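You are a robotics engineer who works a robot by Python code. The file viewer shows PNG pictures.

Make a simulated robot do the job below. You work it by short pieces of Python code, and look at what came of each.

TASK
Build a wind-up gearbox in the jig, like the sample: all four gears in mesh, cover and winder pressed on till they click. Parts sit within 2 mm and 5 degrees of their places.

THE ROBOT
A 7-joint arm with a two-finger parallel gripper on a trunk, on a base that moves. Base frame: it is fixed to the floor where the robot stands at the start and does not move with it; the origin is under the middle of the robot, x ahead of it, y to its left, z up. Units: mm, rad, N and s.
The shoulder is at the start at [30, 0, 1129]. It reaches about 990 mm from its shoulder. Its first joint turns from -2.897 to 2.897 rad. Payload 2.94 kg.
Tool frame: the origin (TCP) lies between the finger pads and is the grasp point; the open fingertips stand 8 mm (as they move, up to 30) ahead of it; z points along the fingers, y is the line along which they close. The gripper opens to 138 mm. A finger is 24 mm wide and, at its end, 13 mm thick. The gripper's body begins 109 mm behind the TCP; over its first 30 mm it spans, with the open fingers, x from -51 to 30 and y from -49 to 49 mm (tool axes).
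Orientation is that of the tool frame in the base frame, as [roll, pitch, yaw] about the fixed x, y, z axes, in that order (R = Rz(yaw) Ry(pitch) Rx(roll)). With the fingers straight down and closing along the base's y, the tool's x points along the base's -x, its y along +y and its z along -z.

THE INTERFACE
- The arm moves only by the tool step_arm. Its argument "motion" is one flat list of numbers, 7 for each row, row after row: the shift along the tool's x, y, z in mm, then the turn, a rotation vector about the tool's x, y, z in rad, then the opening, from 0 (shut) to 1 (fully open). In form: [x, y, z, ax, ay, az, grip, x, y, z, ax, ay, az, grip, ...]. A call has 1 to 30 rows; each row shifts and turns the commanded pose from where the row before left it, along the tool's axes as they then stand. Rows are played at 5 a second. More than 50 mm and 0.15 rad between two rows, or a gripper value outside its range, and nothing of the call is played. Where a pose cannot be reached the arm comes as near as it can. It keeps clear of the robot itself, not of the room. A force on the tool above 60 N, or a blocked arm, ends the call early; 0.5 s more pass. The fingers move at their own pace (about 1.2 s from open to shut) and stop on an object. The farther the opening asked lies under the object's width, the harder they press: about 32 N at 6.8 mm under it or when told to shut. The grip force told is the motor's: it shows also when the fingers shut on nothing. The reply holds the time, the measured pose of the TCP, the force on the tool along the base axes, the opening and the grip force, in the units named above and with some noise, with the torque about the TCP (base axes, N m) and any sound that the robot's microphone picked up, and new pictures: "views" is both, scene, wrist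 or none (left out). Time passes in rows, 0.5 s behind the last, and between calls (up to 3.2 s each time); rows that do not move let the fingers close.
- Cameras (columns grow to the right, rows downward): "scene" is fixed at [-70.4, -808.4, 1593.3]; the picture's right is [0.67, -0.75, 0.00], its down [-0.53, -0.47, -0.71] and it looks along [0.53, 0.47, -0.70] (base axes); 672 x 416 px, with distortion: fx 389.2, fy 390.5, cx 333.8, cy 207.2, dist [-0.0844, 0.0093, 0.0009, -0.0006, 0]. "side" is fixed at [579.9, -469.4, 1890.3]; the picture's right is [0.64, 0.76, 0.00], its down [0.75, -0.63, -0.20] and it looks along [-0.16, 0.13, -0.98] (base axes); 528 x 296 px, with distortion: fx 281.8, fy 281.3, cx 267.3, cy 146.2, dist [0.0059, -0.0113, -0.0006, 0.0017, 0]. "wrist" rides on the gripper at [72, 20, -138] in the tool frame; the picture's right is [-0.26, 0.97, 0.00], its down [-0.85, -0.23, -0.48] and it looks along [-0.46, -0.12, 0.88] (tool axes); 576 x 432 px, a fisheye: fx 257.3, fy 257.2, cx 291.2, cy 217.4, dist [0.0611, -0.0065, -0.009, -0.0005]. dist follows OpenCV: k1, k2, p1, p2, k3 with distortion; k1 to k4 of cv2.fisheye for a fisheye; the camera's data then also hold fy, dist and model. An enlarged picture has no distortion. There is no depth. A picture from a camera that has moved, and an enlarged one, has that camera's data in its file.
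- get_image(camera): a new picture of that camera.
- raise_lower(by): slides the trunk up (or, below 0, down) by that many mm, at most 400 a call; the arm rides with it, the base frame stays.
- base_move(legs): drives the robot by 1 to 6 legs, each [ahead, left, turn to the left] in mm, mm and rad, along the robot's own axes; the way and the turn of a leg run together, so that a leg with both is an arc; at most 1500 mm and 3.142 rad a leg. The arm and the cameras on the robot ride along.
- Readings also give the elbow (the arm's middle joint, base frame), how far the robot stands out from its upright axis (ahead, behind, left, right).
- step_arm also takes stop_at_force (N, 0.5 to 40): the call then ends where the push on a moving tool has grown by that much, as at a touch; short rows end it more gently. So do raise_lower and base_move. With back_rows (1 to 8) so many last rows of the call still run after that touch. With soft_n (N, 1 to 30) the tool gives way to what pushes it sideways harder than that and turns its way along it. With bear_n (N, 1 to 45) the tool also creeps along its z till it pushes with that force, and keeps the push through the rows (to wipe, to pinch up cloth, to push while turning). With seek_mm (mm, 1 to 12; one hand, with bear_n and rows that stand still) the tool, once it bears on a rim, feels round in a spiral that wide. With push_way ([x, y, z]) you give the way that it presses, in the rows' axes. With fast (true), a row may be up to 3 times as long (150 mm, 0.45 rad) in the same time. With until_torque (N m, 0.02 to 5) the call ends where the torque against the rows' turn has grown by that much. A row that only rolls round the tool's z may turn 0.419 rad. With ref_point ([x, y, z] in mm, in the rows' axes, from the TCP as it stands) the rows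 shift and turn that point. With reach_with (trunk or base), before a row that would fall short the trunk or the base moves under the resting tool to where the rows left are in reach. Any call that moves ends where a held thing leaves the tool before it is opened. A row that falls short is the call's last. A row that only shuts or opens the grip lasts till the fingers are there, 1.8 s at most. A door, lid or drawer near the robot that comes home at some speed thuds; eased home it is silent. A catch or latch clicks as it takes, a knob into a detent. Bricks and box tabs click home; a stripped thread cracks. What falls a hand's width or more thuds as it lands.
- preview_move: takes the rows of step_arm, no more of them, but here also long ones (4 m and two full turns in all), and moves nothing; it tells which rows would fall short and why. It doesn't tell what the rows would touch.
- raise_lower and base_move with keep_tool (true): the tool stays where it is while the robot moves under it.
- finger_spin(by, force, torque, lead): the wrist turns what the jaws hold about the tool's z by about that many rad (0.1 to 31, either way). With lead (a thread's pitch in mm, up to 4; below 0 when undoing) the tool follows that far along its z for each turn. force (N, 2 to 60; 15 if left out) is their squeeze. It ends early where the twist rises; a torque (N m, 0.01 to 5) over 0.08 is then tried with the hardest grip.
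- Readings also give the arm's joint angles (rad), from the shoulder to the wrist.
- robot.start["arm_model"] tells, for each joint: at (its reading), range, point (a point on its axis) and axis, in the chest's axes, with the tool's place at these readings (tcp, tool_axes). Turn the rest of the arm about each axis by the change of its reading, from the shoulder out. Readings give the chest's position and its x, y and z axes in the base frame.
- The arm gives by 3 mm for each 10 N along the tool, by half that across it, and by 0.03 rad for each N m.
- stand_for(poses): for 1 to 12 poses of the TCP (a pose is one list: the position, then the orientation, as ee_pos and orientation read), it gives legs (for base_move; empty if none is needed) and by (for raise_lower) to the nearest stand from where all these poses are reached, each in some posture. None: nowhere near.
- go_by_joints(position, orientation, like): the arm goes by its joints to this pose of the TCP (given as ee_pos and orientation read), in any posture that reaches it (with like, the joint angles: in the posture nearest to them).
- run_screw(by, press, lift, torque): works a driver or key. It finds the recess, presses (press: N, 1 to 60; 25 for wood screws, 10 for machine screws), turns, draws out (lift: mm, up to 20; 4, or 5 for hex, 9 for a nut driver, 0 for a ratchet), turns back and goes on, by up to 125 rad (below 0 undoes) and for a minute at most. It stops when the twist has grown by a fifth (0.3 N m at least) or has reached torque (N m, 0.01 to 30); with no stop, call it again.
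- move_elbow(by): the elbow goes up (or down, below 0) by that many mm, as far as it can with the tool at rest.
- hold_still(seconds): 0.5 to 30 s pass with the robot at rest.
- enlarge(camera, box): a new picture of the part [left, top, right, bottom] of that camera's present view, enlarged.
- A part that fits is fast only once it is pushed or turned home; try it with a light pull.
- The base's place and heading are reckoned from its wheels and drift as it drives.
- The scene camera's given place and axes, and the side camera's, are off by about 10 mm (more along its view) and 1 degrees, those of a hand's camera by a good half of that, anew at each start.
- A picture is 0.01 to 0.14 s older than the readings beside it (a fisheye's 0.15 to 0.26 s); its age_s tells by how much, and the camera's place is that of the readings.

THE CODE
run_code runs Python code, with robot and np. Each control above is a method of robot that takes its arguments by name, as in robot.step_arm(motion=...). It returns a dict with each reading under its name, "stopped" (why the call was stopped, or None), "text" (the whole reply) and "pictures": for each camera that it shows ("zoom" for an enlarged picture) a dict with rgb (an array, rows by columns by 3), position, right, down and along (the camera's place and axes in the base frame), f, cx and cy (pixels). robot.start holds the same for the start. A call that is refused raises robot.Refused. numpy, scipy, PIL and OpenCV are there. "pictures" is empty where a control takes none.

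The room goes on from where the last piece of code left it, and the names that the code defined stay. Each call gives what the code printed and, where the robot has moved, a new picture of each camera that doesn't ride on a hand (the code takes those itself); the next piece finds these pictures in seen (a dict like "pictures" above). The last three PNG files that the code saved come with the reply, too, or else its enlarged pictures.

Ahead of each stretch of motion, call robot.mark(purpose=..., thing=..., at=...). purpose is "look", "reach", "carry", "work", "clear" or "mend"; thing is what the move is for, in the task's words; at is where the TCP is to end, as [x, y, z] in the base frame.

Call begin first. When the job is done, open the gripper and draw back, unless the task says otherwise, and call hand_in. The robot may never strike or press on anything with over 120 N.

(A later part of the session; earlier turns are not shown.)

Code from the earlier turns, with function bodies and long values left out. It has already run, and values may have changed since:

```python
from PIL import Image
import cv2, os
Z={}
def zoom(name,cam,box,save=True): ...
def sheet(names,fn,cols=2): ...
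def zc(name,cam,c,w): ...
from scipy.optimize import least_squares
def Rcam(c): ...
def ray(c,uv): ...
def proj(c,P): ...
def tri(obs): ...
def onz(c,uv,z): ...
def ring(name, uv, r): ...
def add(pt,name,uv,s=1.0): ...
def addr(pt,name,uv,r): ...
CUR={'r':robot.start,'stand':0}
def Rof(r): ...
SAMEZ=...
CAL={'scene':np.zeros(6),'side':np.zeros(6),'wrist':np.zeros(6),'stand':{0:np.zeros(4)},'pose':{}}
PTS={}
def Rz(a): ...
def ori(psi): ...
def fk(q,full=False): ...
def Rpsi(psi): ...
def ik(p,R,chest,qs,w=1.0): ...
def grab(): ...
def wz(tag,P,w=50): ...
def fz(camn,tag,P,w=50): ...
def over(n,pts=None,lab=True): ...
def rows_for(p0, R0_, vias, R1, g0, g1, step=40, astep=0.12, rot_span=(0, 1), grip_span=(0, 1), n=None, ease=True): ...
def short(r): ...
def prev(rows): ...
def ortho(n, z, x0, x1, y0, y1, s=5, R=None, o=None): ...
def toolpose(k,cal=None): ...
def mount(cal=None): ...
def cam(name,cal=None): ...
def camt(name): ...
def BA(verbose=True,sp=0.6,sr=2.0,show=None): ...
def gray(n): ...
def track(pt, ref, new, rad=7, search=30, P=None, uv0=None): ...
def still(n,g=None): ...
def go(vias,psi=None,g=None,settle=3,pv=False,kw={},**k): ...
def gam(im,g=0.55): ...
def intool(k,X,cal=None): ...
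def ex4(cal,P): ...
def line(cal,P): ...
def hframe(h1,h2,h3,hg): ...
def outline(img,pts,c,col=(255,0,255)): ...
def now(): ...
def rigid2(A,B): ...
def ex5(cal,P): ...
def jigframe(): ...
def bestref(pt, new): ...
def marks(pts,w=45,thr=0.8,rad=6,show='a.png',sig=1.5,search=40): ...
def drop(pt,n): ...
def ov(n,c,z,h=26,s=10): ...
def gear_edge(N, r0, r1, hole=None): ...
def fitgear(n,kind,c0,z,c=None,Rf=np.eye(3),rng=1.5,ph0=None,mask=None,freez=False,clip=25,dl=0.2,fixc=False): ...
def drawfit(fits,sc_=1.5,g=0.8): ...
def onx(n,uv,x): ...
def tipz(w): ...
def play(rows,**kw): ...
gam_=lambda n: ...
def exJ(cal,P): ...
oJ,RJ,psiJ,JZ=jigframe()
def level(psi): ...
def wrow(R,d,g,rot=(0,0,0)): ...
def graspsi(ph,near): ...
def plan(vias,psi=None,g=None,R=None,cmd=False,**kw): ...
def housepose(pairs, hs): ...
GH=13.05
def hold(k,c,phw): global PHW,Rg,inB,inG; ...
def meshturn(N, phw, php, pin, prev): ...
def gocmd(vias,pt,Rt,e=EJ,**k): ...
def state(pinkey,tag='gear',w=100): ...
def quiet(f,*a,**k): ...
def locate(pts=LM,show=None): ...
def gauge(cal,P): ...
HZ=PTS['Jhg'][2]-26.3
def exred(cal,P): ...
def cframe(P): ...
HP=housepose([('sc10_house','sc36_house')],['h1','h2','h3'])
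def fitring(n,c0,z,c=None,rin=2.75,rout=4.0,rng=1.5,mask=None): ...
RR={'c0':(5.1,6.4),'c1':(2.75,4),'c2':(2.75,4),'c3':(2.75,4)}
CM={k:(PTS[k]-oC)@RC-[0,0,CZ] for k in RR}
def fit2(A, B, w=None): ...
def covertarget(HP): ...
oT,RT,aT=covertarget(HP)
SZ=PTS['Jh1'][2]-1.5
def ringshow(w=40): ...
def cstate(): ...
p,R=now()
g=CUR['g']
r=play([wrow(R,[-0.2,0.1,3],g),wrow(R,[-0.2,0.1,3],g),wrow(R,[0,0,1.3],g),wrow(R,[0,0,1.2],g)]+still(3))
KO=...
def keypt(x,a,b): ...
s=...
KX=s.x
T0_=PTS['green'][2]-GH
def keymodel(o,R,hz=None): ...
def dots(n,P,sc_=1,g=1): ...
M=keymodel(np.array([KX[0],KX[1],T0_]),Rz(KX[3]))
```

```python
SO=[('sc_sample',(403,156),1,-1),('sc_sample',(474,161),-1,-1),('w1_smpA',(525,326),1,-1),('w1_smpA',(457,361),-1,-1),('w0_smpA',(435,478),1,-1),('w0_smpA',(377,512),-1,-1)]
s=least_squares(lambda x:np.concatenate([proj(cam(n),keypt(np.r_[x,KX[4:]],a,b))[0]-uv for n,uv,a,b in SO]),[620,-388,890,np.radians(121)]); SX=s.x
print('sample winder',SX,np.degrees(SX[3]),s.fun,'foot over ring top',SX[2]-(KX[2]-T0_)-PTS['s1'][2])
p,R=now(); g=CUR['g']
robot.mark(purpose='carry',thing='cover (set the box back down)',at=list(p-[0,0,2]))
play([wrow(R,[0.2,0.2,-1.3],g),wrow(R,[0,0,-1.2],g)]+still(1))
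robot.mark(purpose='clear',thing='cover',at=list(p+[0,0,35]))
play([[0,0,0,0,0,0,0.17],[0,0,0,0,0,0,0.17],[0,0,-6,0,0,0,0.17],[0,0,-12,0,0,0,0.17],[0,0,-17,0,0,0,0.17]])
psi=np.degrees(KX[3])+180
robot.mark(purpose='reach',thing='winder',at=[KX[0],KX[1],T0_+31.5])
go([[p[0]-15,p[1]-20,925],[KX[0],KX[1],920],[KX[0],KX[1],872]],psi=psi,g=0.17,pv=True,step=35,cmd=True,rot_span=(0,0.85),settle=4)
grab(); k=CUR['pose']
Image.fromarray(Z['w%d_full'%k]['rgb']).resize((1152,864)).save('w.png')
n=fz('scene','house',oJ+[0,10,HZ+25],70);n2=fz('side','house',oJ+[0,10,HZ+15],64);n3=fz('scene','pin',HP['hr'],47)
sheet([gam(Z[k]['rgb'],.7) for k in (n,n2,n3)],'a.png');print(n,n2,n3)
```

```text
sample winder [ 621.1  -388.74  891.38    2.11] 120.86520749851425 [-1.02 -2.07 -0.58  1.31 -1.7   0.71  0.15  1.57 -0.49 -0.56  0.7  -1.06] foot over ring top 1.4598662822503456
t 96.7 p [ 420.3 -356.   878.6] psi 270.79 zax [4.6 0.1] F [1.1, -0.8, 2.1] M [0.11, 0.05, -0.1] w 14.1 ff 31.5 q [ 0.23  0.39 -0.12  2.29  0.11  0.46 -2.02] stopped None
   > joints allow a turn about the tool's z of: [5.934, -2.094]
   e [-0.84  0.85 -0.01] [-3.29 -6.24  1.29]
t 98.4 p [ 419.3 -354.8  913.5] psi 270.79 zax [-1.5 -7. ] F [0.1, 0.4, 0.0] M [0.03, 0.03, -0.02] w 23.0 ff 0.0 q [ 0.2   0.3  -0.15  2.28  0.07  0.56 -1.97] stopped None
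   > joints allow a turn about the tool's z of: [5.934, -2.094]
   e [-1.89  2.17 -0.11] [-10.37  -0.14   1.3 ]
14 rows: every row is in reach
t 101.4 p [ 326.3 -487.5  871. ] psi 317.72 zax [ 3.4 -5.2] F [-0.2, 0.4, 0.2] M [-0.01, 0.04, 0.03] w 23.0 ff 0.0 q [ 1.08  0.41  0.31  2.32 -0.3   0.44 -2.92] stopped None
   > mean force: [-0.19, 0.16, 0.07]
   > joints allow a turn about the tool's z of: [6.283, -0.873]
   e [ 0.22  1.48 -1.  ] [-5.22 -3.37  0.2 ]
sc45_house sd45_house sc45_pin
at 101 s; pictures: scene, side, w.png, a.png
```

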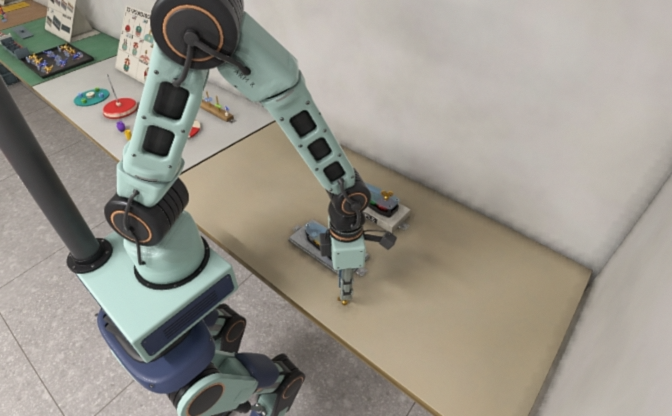

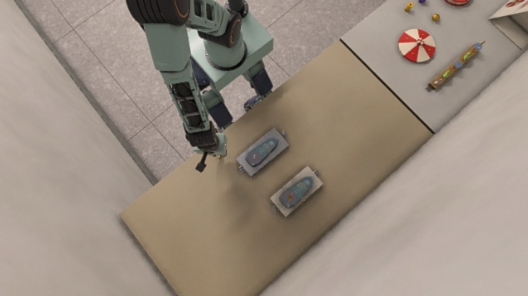

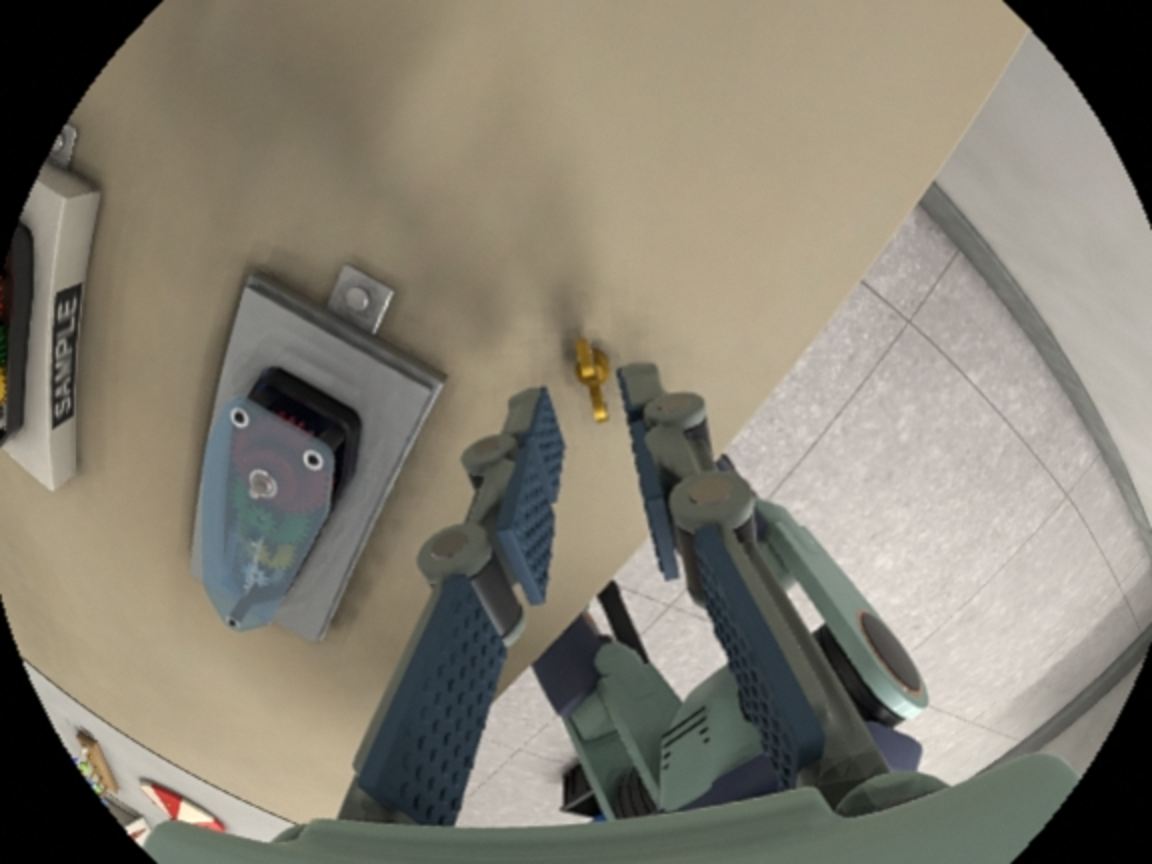

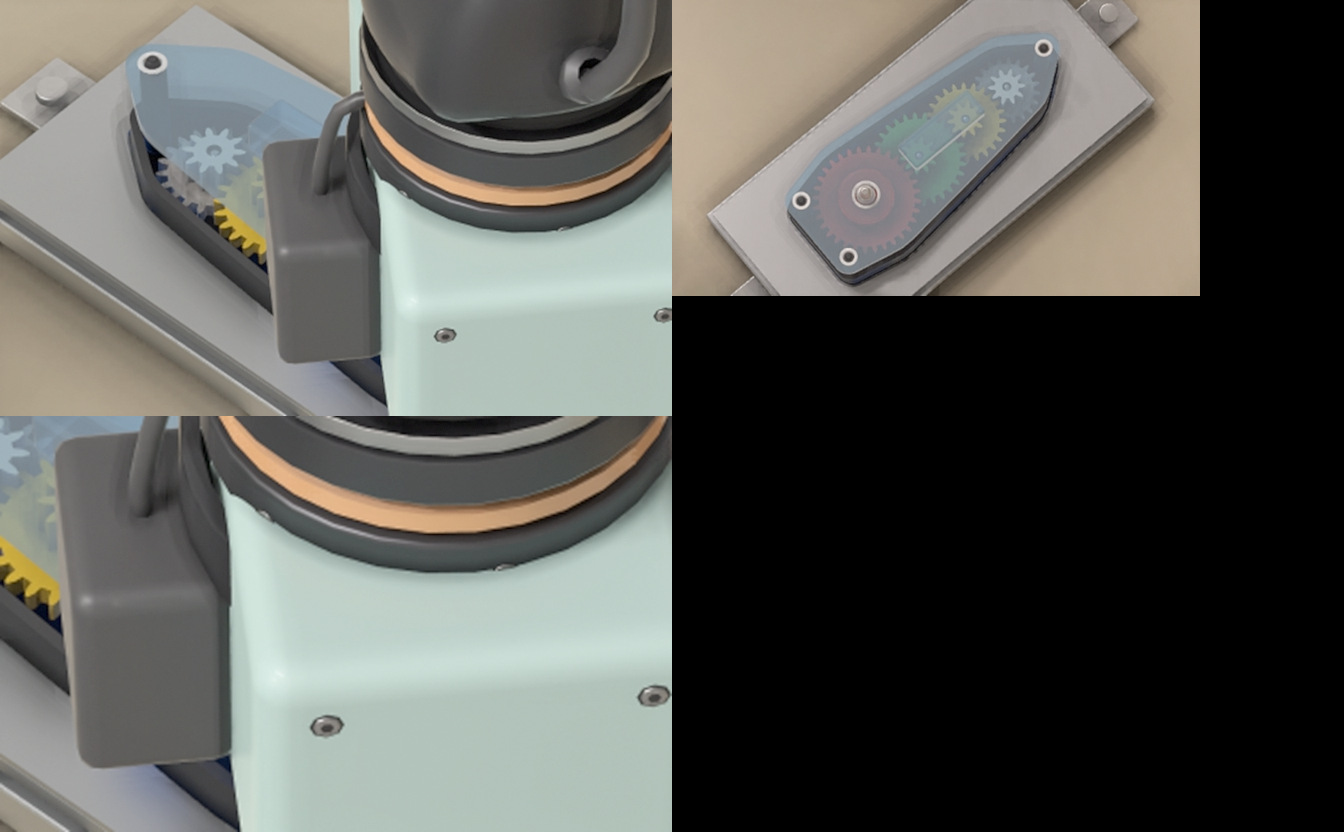

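```python
marks(['jA','pnA','pfA','sA'],show='b.png',thr=0.8); BA(False); k=CUR['pose']; print(CAL['pose'].get(k))
ims=[]
for q in RR:
    P0=oT+RT@CM[q]+[0,0,SZ]; n=wz('K'+q,P0,40); f=fitring(n,P0,SZ,rin=RR[q][0],rout=RR[q][1],rng=2); add('K'+q,n,f['uvc'],1.5 if q!='c0' else 3)
    f2=fitring('sd45_house',P0,SZ,rin=RR[q][0],rout=RR[q][1],rng=1.5); add('K'+q,'sd45_house',f2['uvc'],0.5); PTS['K'+q]=f['c'].copy(); print(f2['c']); ims.append(drawfit([f],1))
f=fitring('sc45_house',PTS['Kc1'],SZ,rng=1); add('Kc1','sc45_house',f['uvc'],0.7)
SAMEZ.append(['Kc0','Kc1','Kc2','Kc3']); BA(False); print([PTS['K'+q] for q in RR],CAL['pose'].get(k))
sheet(ims,'c.png')
KX[5]=2.0
def keymodel(o,R):
    th=np.linspace(0,2*np.pi,50); L=[]
    for z,r_ in [(0,6.4),(8,6.4),(11,3.5)]: L.append(np.c_[r_*np.cos(th),r_*np.sin(th),th*0+z])
    for a in (1,-1):
        for b in (1,-1): L.append(np.c_[a*KX[4]+7.3*np.cos(th),th*0+b*KX[5],19.7+7.3*np.sin(th)])
    return np.vstack(L)@R.T+o
n=wz('key',[KX[0],KX[1],T0_+14],48)
Image.fromarray(np.hstack([dots(n,keymodel(np.array([KX[0],KX[1],T0_]),Rz(KX[3])),1.5),dots(n,np.zeros((1,3)),1.5)])).save('a.png')
```

```text
jA sc_jig [307.42 300.12] 0.751 [5.54 0.59]
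pnA sc_jig [265.97 281.79] 0.756 [-27.92 -10.45]
pfA sc_jig [319.85 306.86] 0.817 [6.35 1.63]
sA w1_smpA [145.27 464.87] 0.856 [5.13 2.02]
[ 0.16 -0.05  0.31  0.06 -1.3  -0.2 ]
[ 420.6  -390.42  854.37]
w45_Kc0 [ 420.5  -390.4   854.37] phase 0.00 score 1.17
[ 419.82 -283.21  854.37]
w45_Kc1 [ 419.33 -282.94  854.37] phase 0.00 score 0.97
[ 403.91 -415.02  854.37]
w45_Kc2 [ 403.76 -415.09  854.37] phase 0.00 score 1.50
[ 437.78 -414.7   854.37]
w45_Kc3 [ 437.76 -414.66  854.37] phase 0.00 score 1.42
[array([ 420.61, -390.46,  854.42]), array([ 419.66, -283.19,  854.42]), array([ 403.88, -415.09,  854.41]), array([ 437.82, -414.73,  854.43])] [ 0.23  0.17  0.18  0.08 -1.14 -1.41]
at 101 s; pictures: b.png, c.png, a.png
```

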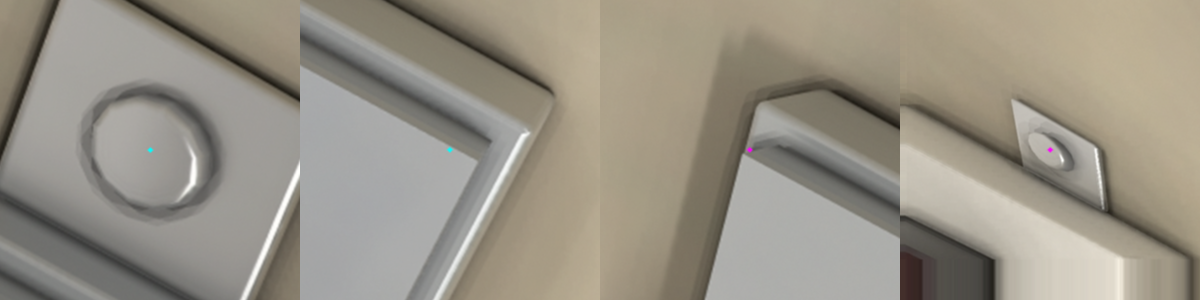

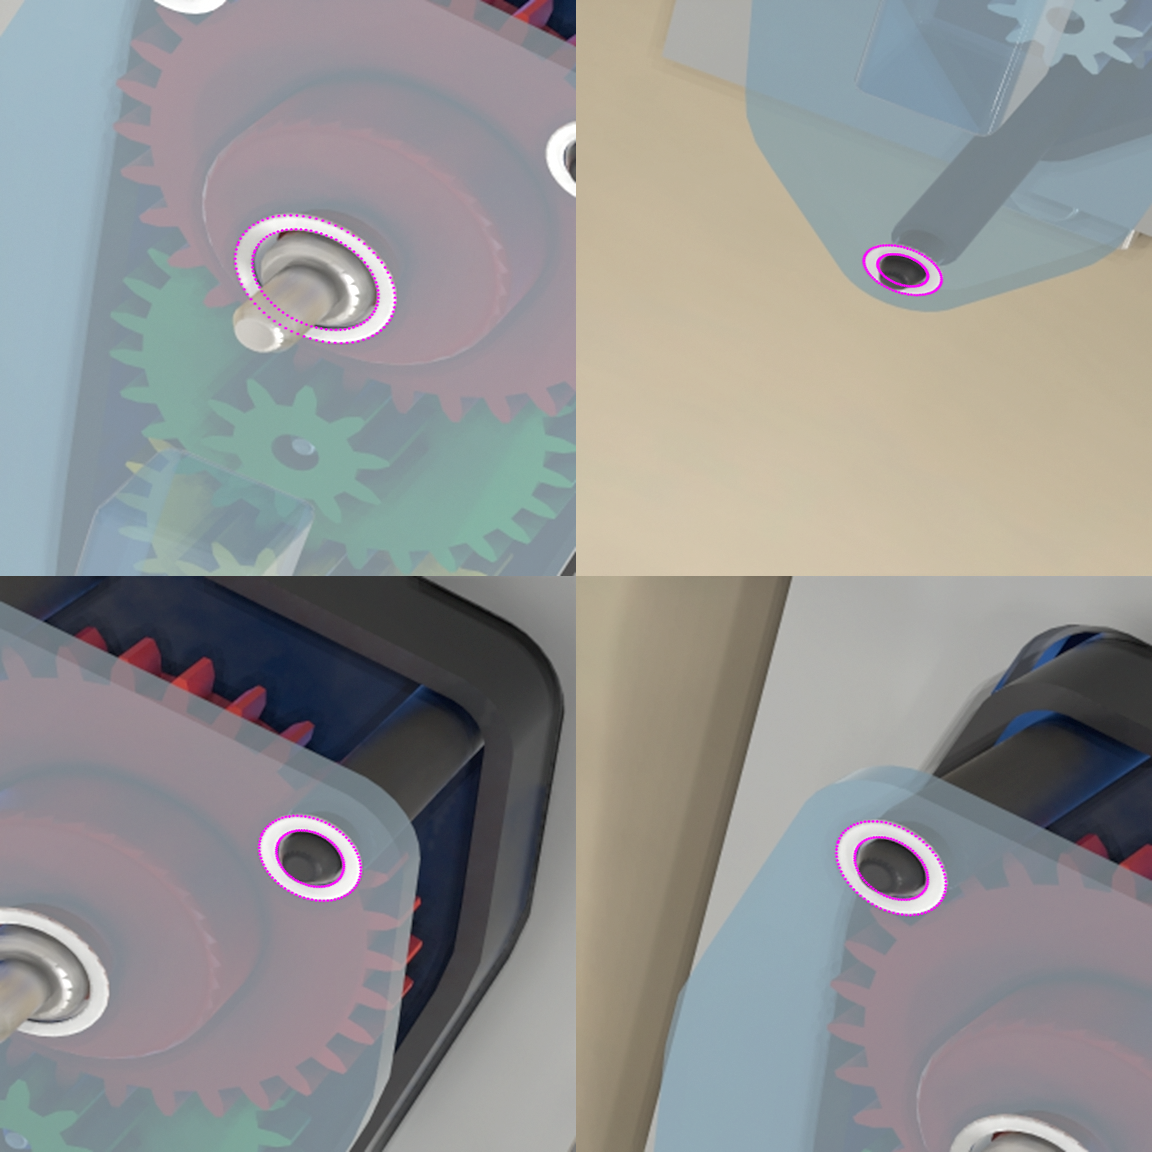

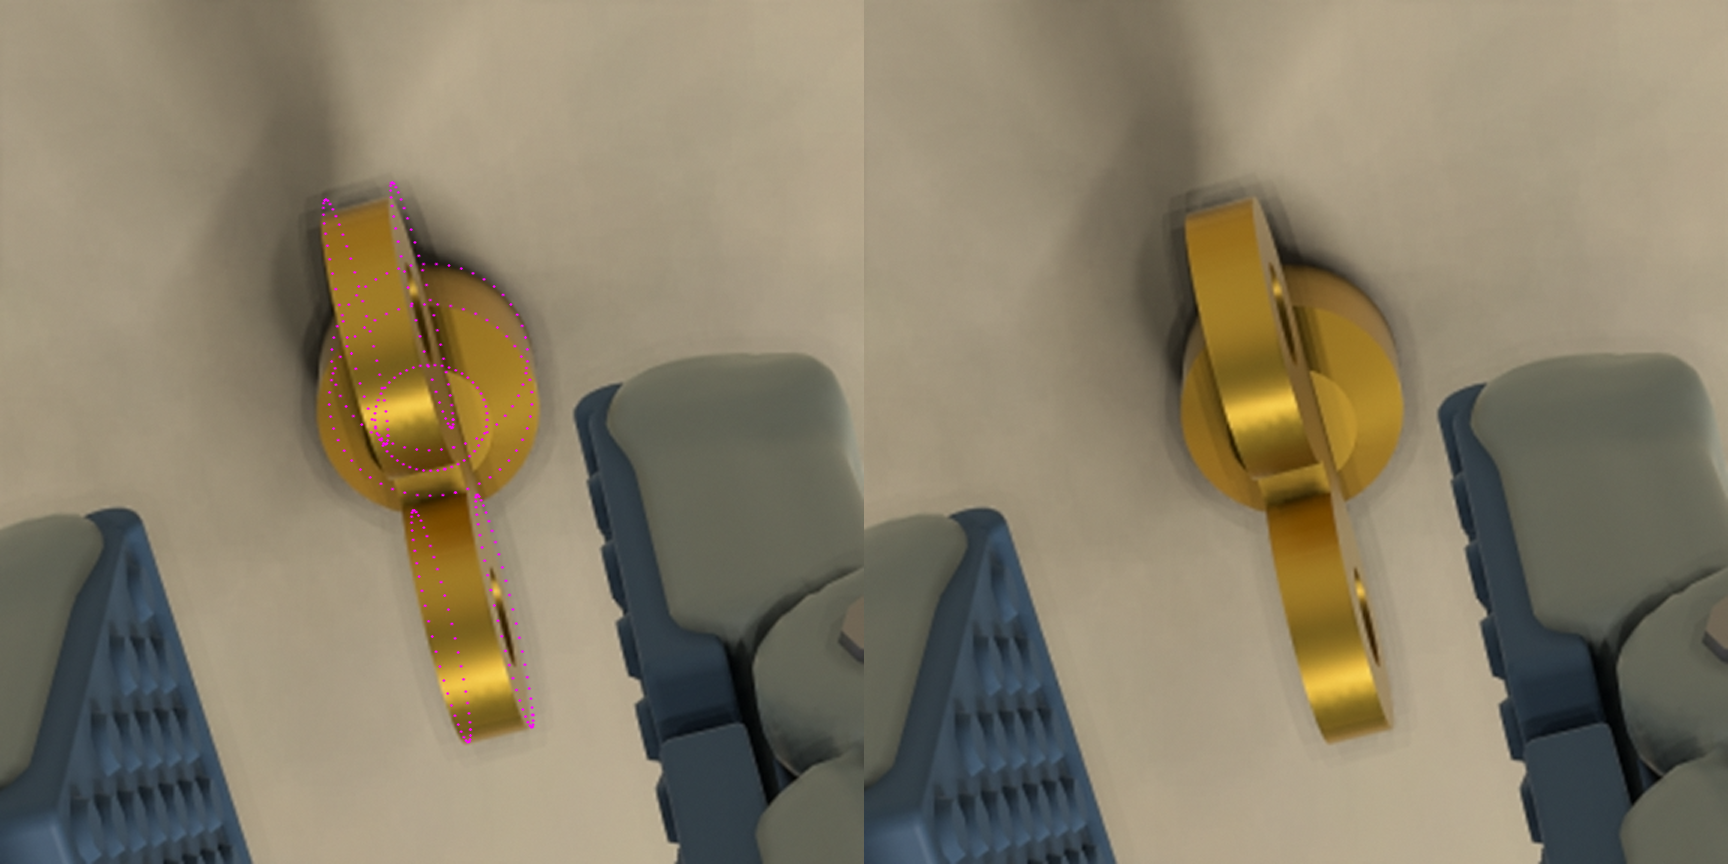

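```python
add('jA','w45_jA',(307-8,300-1),2); add('pnA','w45_pnA',(266+26,282+11),2); drop('pfA','w45_pfA'); add('pfA','w45_pfA',(320-7,307+3),2); BA(False)
KC=np.array([KX[0],KX[1],T0_])+Rz(KX[3])@[0.25,0,0]
tgt=[KC[0],KC[1],T0_+14.6+tipz(4)]
rows=plan([tgt],psi=np.degrees(KX[3])+180,g=0.13,step=12); prev(rows)
play(rows+still(2,0.13))
LM=('jA','pnA','pfA','Kc1','Kc2','Kc3'); locate(pts=LM); k=CUR['pose']
print('winder foot in the tool frame',intool(k,KC),'tips over table',now()[0][2]-tipz(4)-T0_)
n=wz('key',KC+[0,0,14],60)
Image.fromarray(dots(n,keymodel(KC,Rz(KX[3])),1.5)).save('a.png')
```

```text
3 rows: every row is in reach
t 102.5 p [ 327.5 -487.9  838.2] psi 318.00 zax [ 1.8 -2.4] F [-0.2, 0.2, -0.5] M [0.03, -0.01, 0.01] w 18.3 ff 0.0 q [ 1.08  0.52  0.31  2.32 -0.45  0.36 -2.79] stopped None
   > mean force: [0.23, 0.36, -0.3]
   > joints allow a turn about the tool's z of: [6.283, -0.873]
   e [ 1.78  2.23 -2.07] [-7.72 -6.17  2.29]
6 marks; pose corr [-0.79  1.   -0.16 -0.31  2.   -2.15]
winder foot in the tool frame [ 0.62  1.9  30.97] tips over table 13.175289242968006
at 103 s; pictures: scene, side, a.png
```

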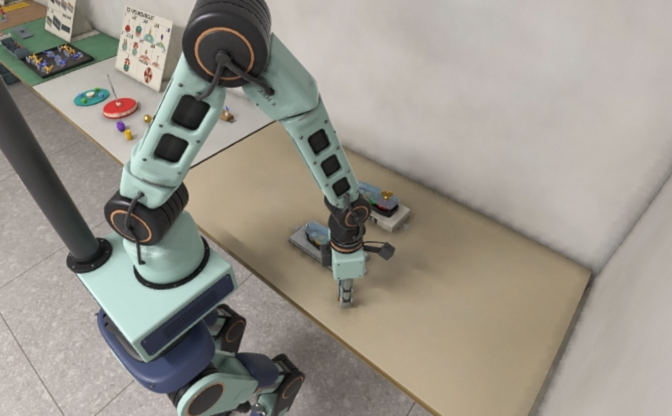

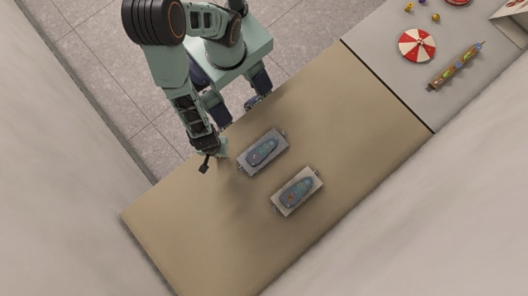

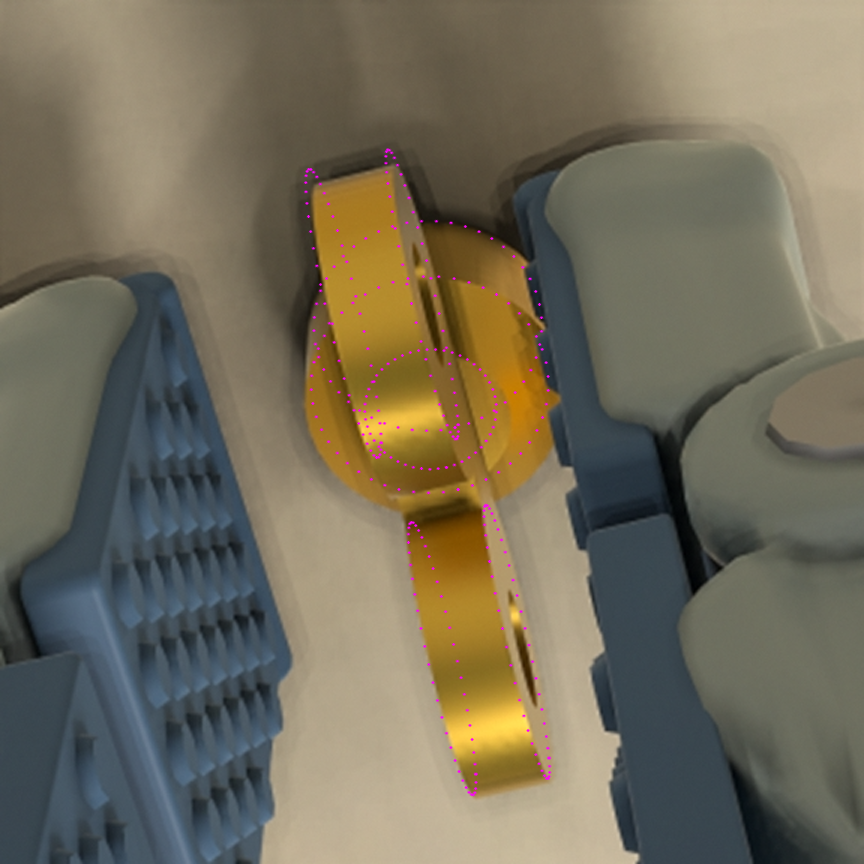

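```python
play([[0.1,1.45,-0.6,0,0,0,0.10],[0,0,0,0,0,0,0.07],[0,0,0,0,0,0,0.0]]+still(2,0.0))
locate(pts=LM); k=CUR['pose']
print('winder foot (old place) in the tool frame',intool(k,KC),'tips over table',now()[0][2]-tipz(4)-T0_)
n=wz('key',KC+[0,0,14],60)
def keymodel(o,R):
    th=np.linspace(0,2*np.pi,50); L=[]
    for z,r_ in [(0,6.6),(8.6,6.9),(11.5,3.9)]: L.append(np.c_[r_*np.cos(th),r_*np.sin(th),th*0+z])
    for a in (1,-1):
        for b in (1,-1): L.append(np.c_[a*10+7.0*np.cos(th),th*0+b*2.05,19.7+7.0*np.sin(th)])
    return np.vstack(L)@R.T+o
p,R=now(); kf=intool(k,KC); kf[1]=0
n2=fz('scene','key',KC+[0,0,14],47)
sheet([dots(n,keymodel(p+R@kf,Rz(np.arctan2(R[1,0],R[0,0]))),1.5),dots(n2,keymodel(p+R@kf,Rz(np.arctan2(R[1,0],R[0,0]))),2)[:,240:1104]],'a.png')
```

```text
t 103.9 p [ 324.3 -489.3  840.2] psi 318.00 zax [ 2.6 -3.1] F [-0.4, 0.7, 0.2] M [-0.01, 0.0, 0.01] w 3.9 ff 29.4 q [ 1.12  0.52  0.35  2.32 -0.49  0.37 -2.76] stopped None
   > mean force: [-0.17, -0.09, -0.09]
   > joints allow a turn about the tool's z of: [6.283, -0.873]
   e [-0.52  1.98 -0.67] [-8.39 -6.91  2.29]
6 marks; pose corr [ 0.52  0.37 -0.68 -0.58  1.72 -1.06]
winder foot (old place) in the tool frame [ 0.62 -0.88 32.44] tips over table 14.65565478701319
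at 104 s; pictures: scene, side, a.png
```

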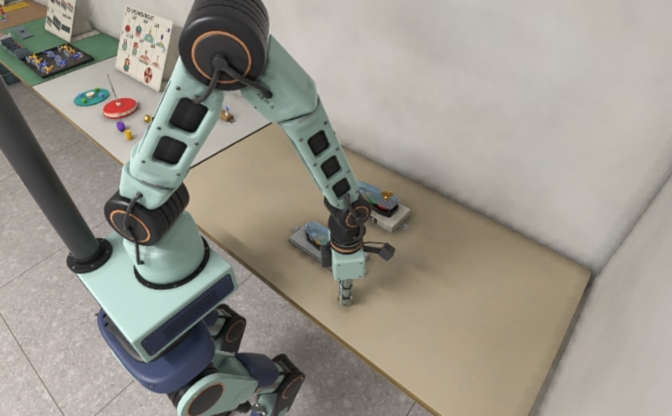

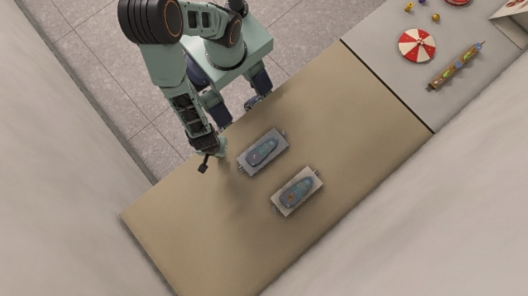

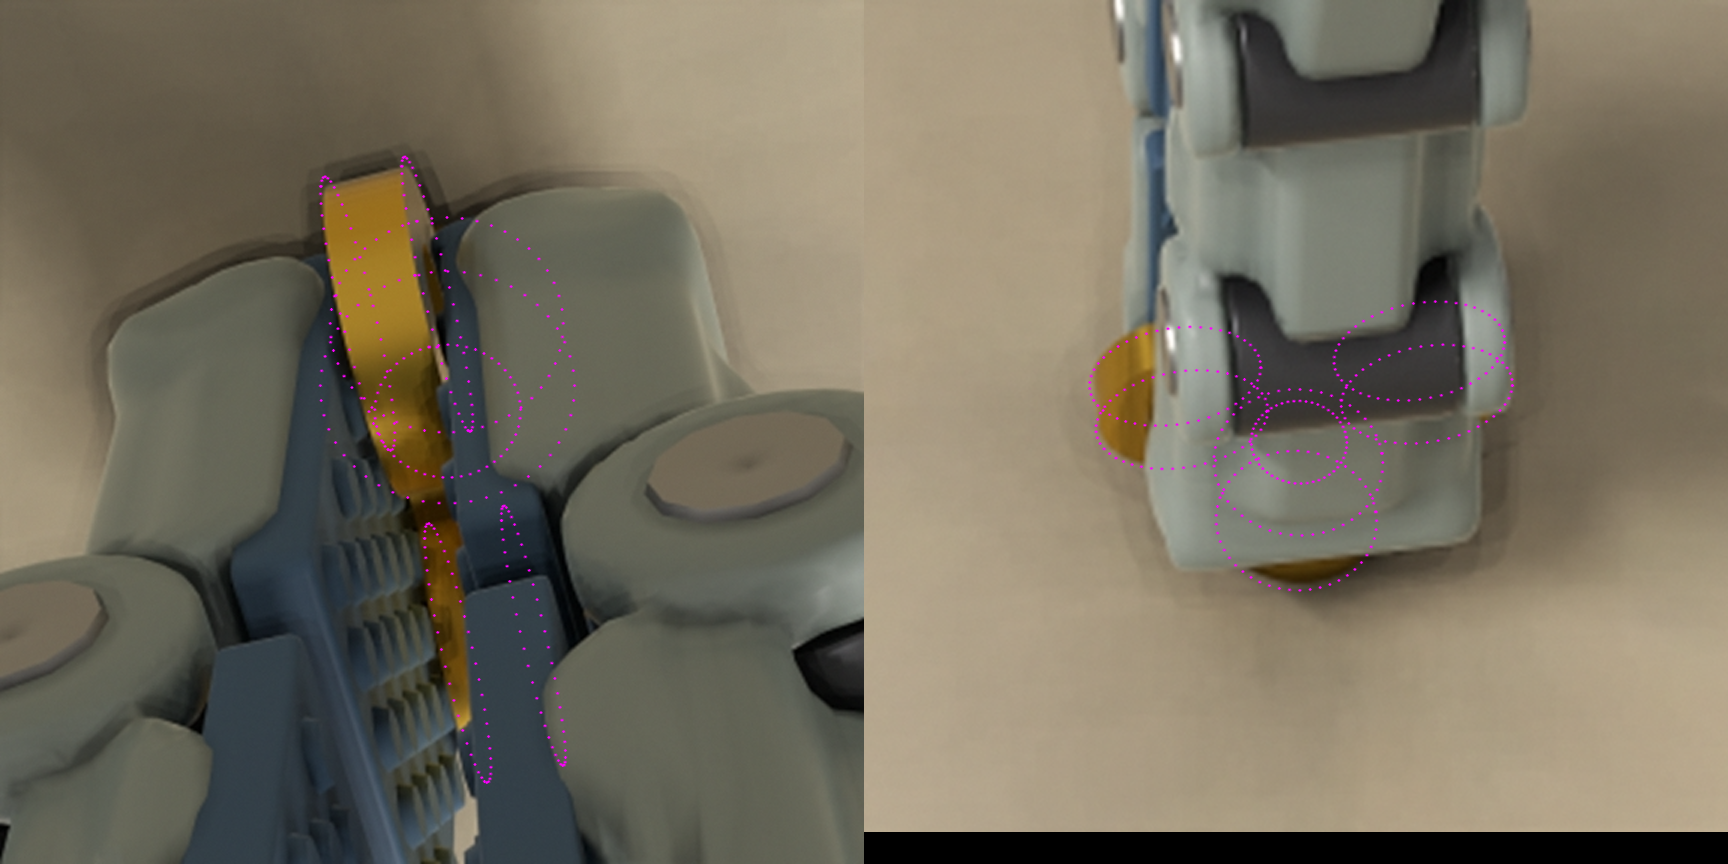

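```python
inK=np.array([0.4,0,32.45]); Rg=toolpose(CUR['pose'])[1].T
A1=onz(cam('w45_Kc0'),(257,335),PTS['Kc0'][2]+8); o,d=ray(cam('w45_Kc0'),(257,335)); s=((PTS['Kc0']-o)[:2]@d[:2])/(d[:2]@d[:2]); AT=o+s*d; print(A1,AT,PTS['Kc0'])
AT=np.array([PTS['Kc0'][0],PTS['Kc0'][1],0.5*(AT[2]+A1[2])])
Rt=Rpsi(301)
pt=AT+[0,0,8]-Rt@inK; print(pt)
robot.mark(purpose='carry',thing='winder',at=list(pt-[0,0,14.5]))
p,R=now()
EJ=(np.array([0,2.0,-1.2]),np.array([-6,-5,1.])/1000)
gocmd([[p[0],p[1],940],[pt[0],pt[1],945]],pt,Rt,e=EJ,pv=True,step=38,settle=4,rot_span=(0.12,0.85))
def kstate():
    locate(pts=('jA','pnA','pfA','Kc2','Kc3','s1','s2','s3')); p,R=now(); off=p+R@inK-AT; print('foot - arbor tip',off,'tilt',1000*R[:2,2])
    M=keymodel(p+R@inK,Rz(np.arctan2(R[1,0],R[0,0])))
    n=wz('key',p+R@inK,75); n2=fz('scene','key',AT+[0,0,8],47)
    sheet([dots(n,np.vstack([M,AT]),1.3,.8),dots(n2,np.vstack([M,AT]),2,.8)[:,240:1104]],'a.png'); return off
off=kstate()
```

```text
[ 420.23 -390.55  862.18] [ 420.27 -390.44  862.08] [ 420.49 -390.52  854.18]
[ 420.29 -390.17  902.58]
13 rows: every row is in reach
t 106.6 p [ 422.2 -390.8  902.6] psi 301.10 zax [-1.9  0. ] F [-0.9, 0.6, 0.3] M [0.01, -0.02, 0.01] w 3.9 ff 30.1 q [ 0.9   0.4   0.53  2.24 -0.37  0.58 -2.2 ] stopped None
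   > mean force: [0.05, 0.35, -0.44]
   > joints allow a turn about the tool's z of: [6.283, -1.396]
   e [ 1.91  1.37 -1.18] [-5.96 -3.13  2.75]
6 marks; pose corr [-1.72  0.49 -0.02  0.72 -0.1   0.15]
foot - arbor tip [ 0.14 -0.11  8.  ] tilt [-1.78  0.75]
at 107 s; pictures: scene, side, a.png
```

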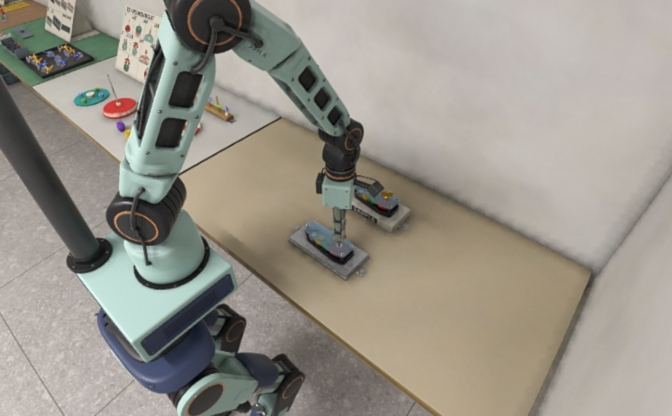

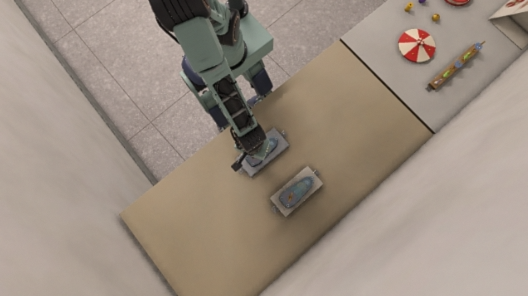

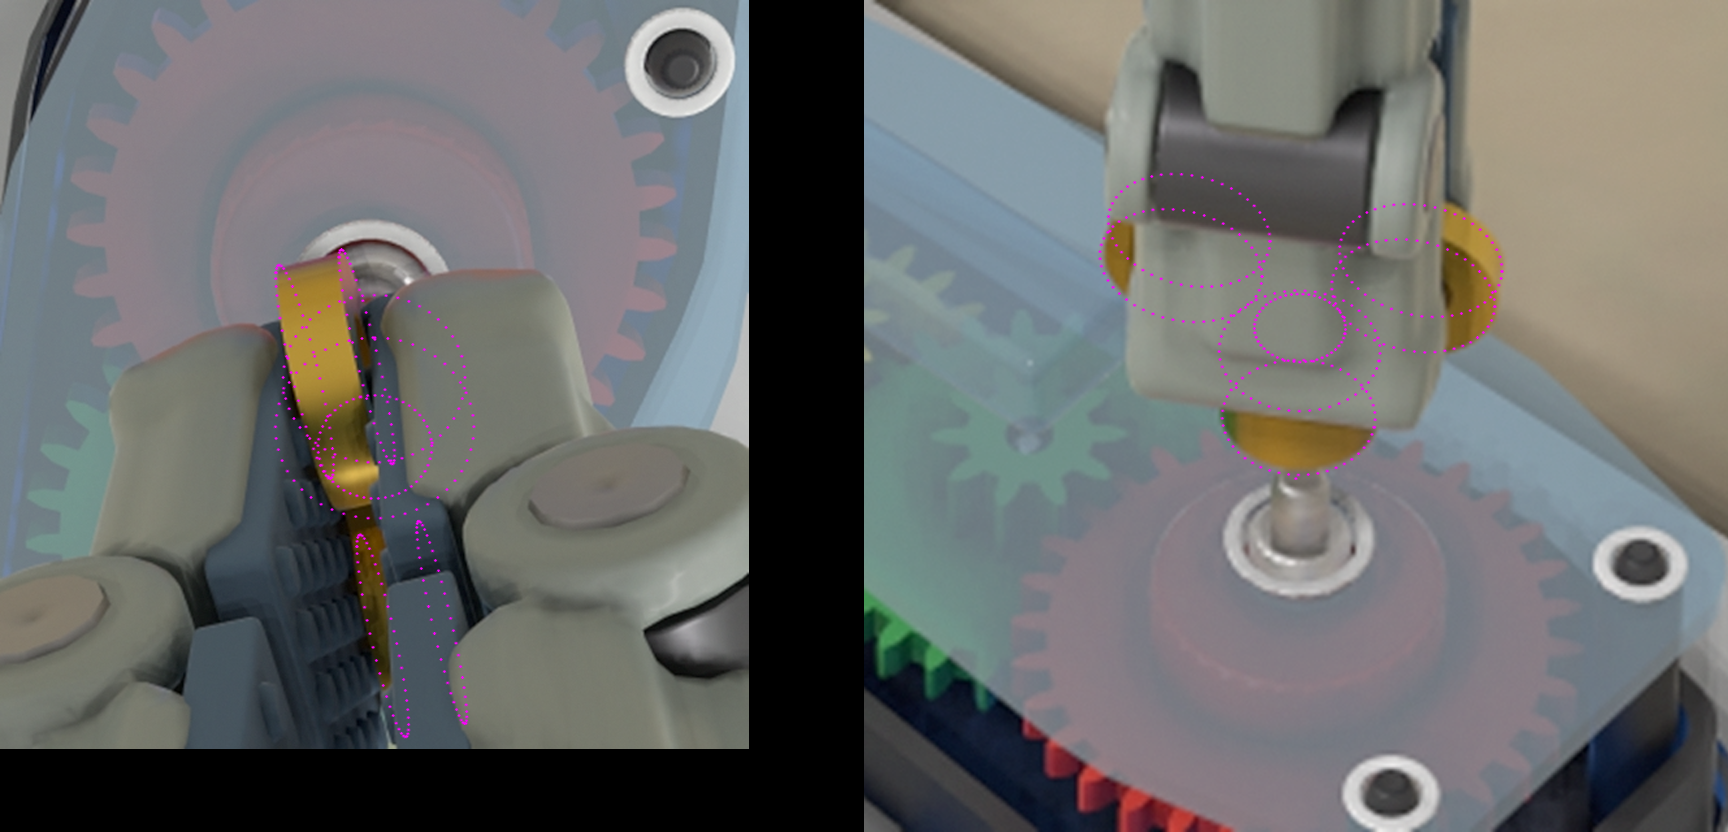

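```python
p,R=now(); g=CUR['g']
r=play([wrow(R,[0,0,-3],g)]*2+[wrow(R,[0,0,-1.4],g)]*5+still(3),stop_at_force=7)
off=kstate()
```

```text
t 108.8 p [ 421.  -390.2  889.2] psi 301.10 zax [-1.9  0. ] F [0.2, -0.6, -0.1] M [0.01, -0.01, 0.03] w 3.9 ff 30.0 q [ 0.9   0.44  0.53  2.24 -0.43  0.56 -2.15] stopped None
   > mean force: [0.34, -0.04, -0.25]
   > joints allow a turn about the tool's z of: [6.283, -1.571]
   e [ 0.75  1.91 -1.58] [-5.96 -3.13  2.75]
6 marks; pose corr [-0.05  0.14 -0.01  0.46 -0.6   0.17]
foot - arbor tip [ 0.62  0.13 -5.39] tilt [-1.28  0.49]
at 109 s; pictures: scene, side, a.png
```

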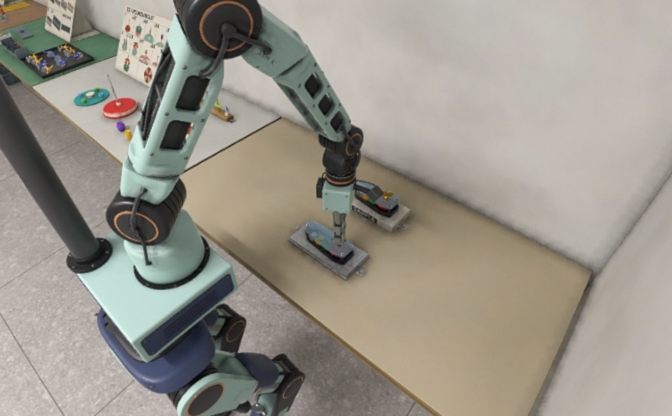

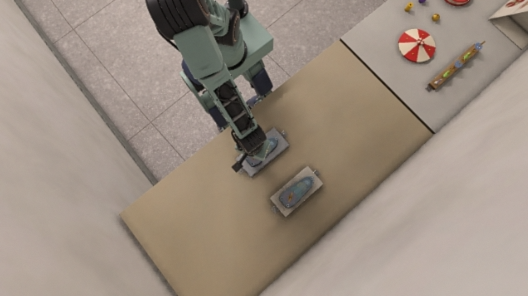

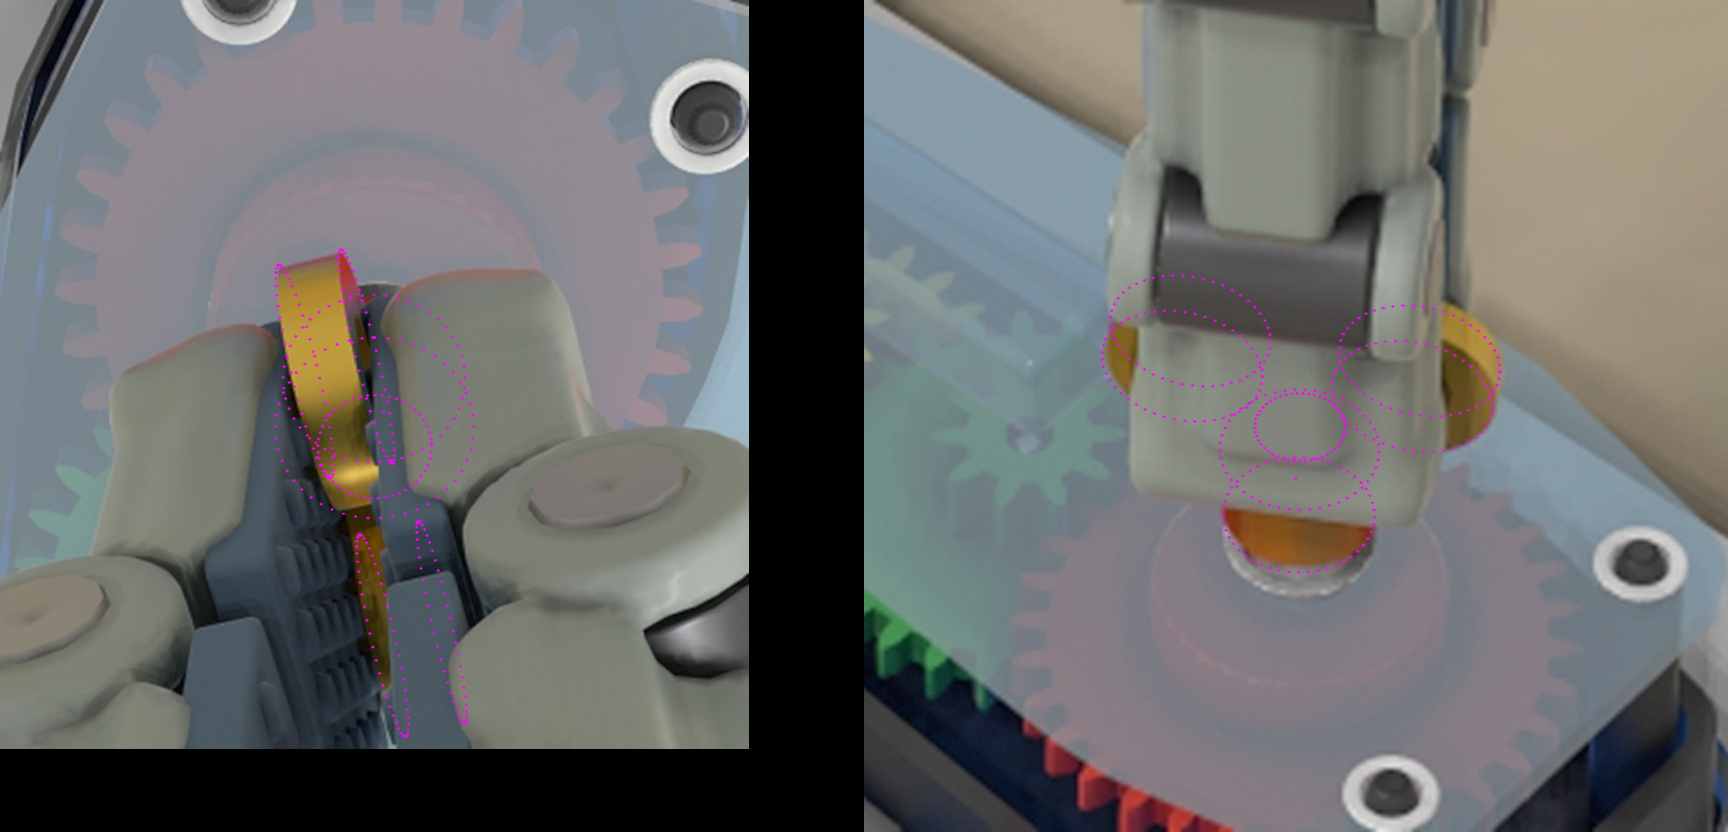

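```python
p,R=now(); g=CUR['g']
robot.mark(purpose='work',thing='winder',at=list(p-[0,0,1.3]))
r=play([wrow(R,[0,0,-1.25],g)]*5+still(2))
off=kstate()
```

```text
t 110.3 p [ 420.3 -391.   886.6] psi 301.10 zax [-1.4 -0.8] F [0.0, 0.6, 8.2] M [0.02, 0.02, 0.0] w 3.9 ff 30.4 q [ 0.89  0.45  0.53  2.24 -0.43  0.55 -2.14] stopped None
   > mean force: [-0.3, 0.54, 7.97]
   > joints allow a turn about the tool's z of: [6.283, -1.571]
   > heard: snap
   e [0.08 1.07 2.07] [-6.82 -3.64  2.75]
6 marks; pose corr [ 0.34  0.43  0.22 -0.86  0.2  -0.35]
foot - arbor tip [ 0.3  -0.45 -7.76] tilt [-1.57 -1.68]
at 110 s; pictures: scene, side, a.png
```

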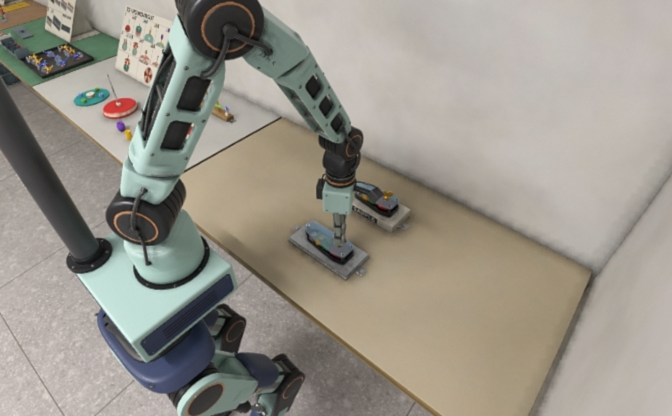

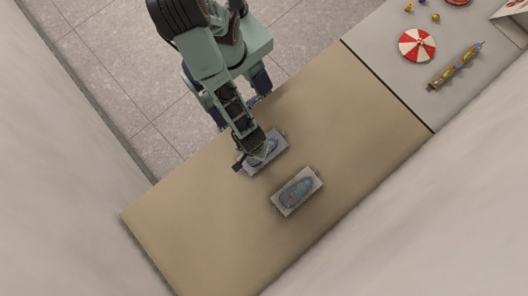

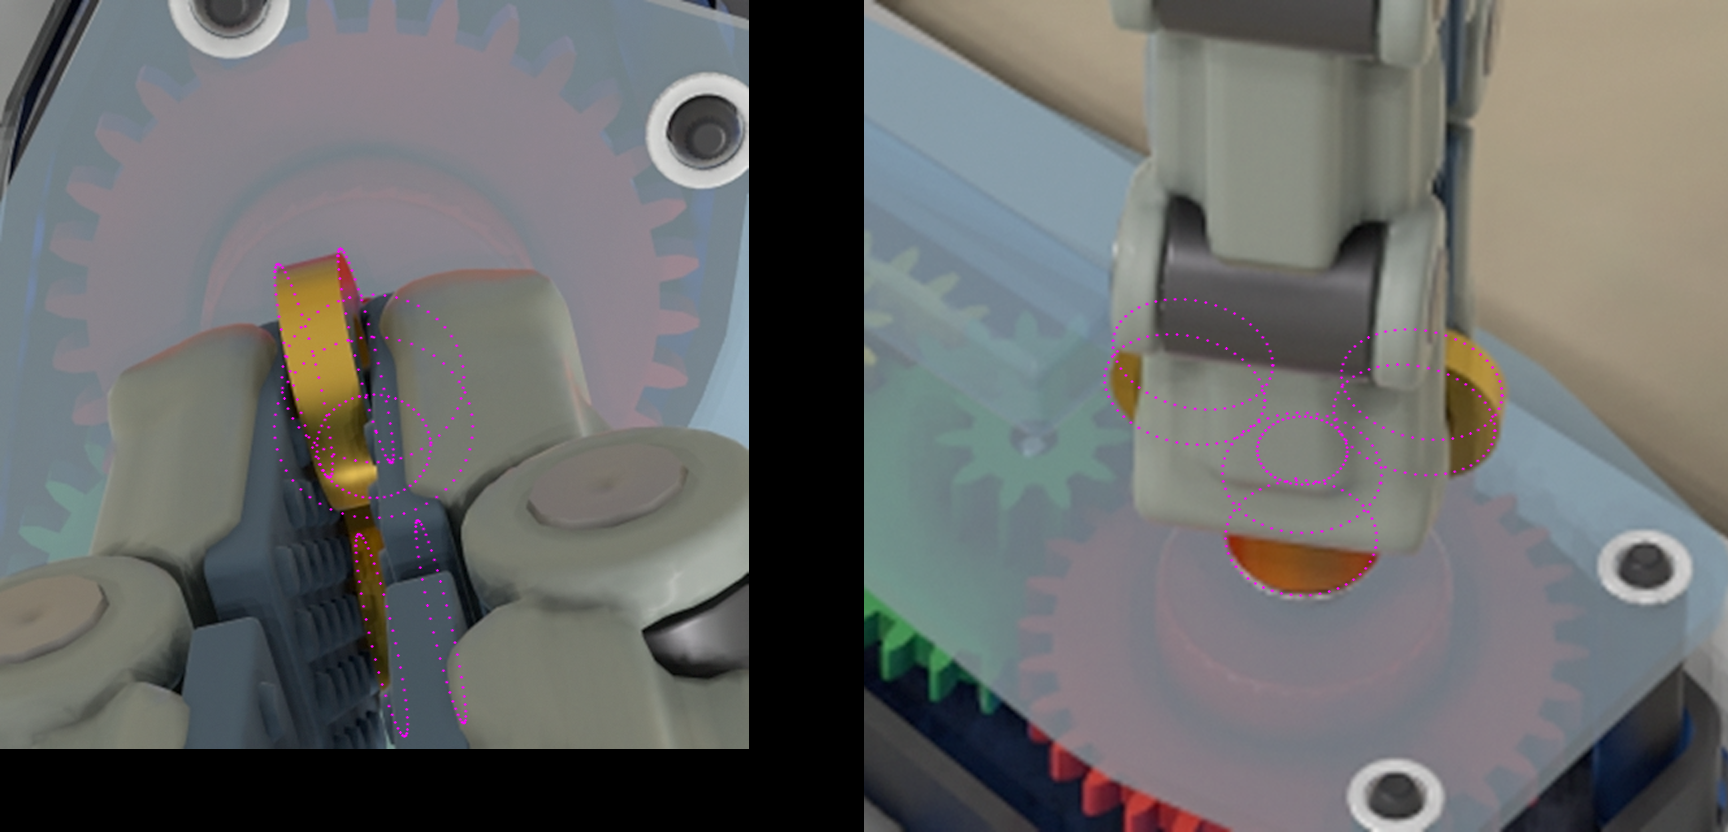

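```python
p,R=now(); g=CUR['g']
r=play([wrow(R,[0,0.1,2.5],g),wrow(R,[0,0,1.3],g),wrow(R,[0,0,1.2],g)]+still(3))
off=kstate()
k=CUR['pose']
for j in (k-1,k):
    n='w%d_key'%j; f=fitgear(n,'red',[0.4,0,32.45+13.3],32.45+13.3,c=camt(n),rng=1.2,freez=True,clip=10); print(j,f['c'],f['ph'],f['score'])
```

```text
t 111.6 p [ 421.  -390.8  887.7] psi 301.10 zax [-0.3 -0.2] F [1.0, -1.0, 0.4] M [-0.04, -0.08, 0.02] w 3.9 ff 30.1 q [ 0.9   0.44  0.53  2.25 -0.43  0.55 -2.14] stopped None
   > mean force: [1.34, -1.14, -0.32]
   > joints allow a turn about the tool's z of: [6.283, -1.571]
   e [ 0.76  1.21 -1.83] [-6.21 -4.66  2.75]
6 marks; pose corr [-0.32  0.67 -0.3   2.51  0.13  3.15]
foot - arbor tip [ 0.38  0.12 -7.18] tilt [-0.48  2.3 ]
50 [ 0.79  0.14 43.94] 5.039719863413861 0.5322733457044782
51 [ 0.73  0.06 44.27] 5.068935053756231 0.5485412364809726
at 112 s; pictures: scene, side, a.png
```

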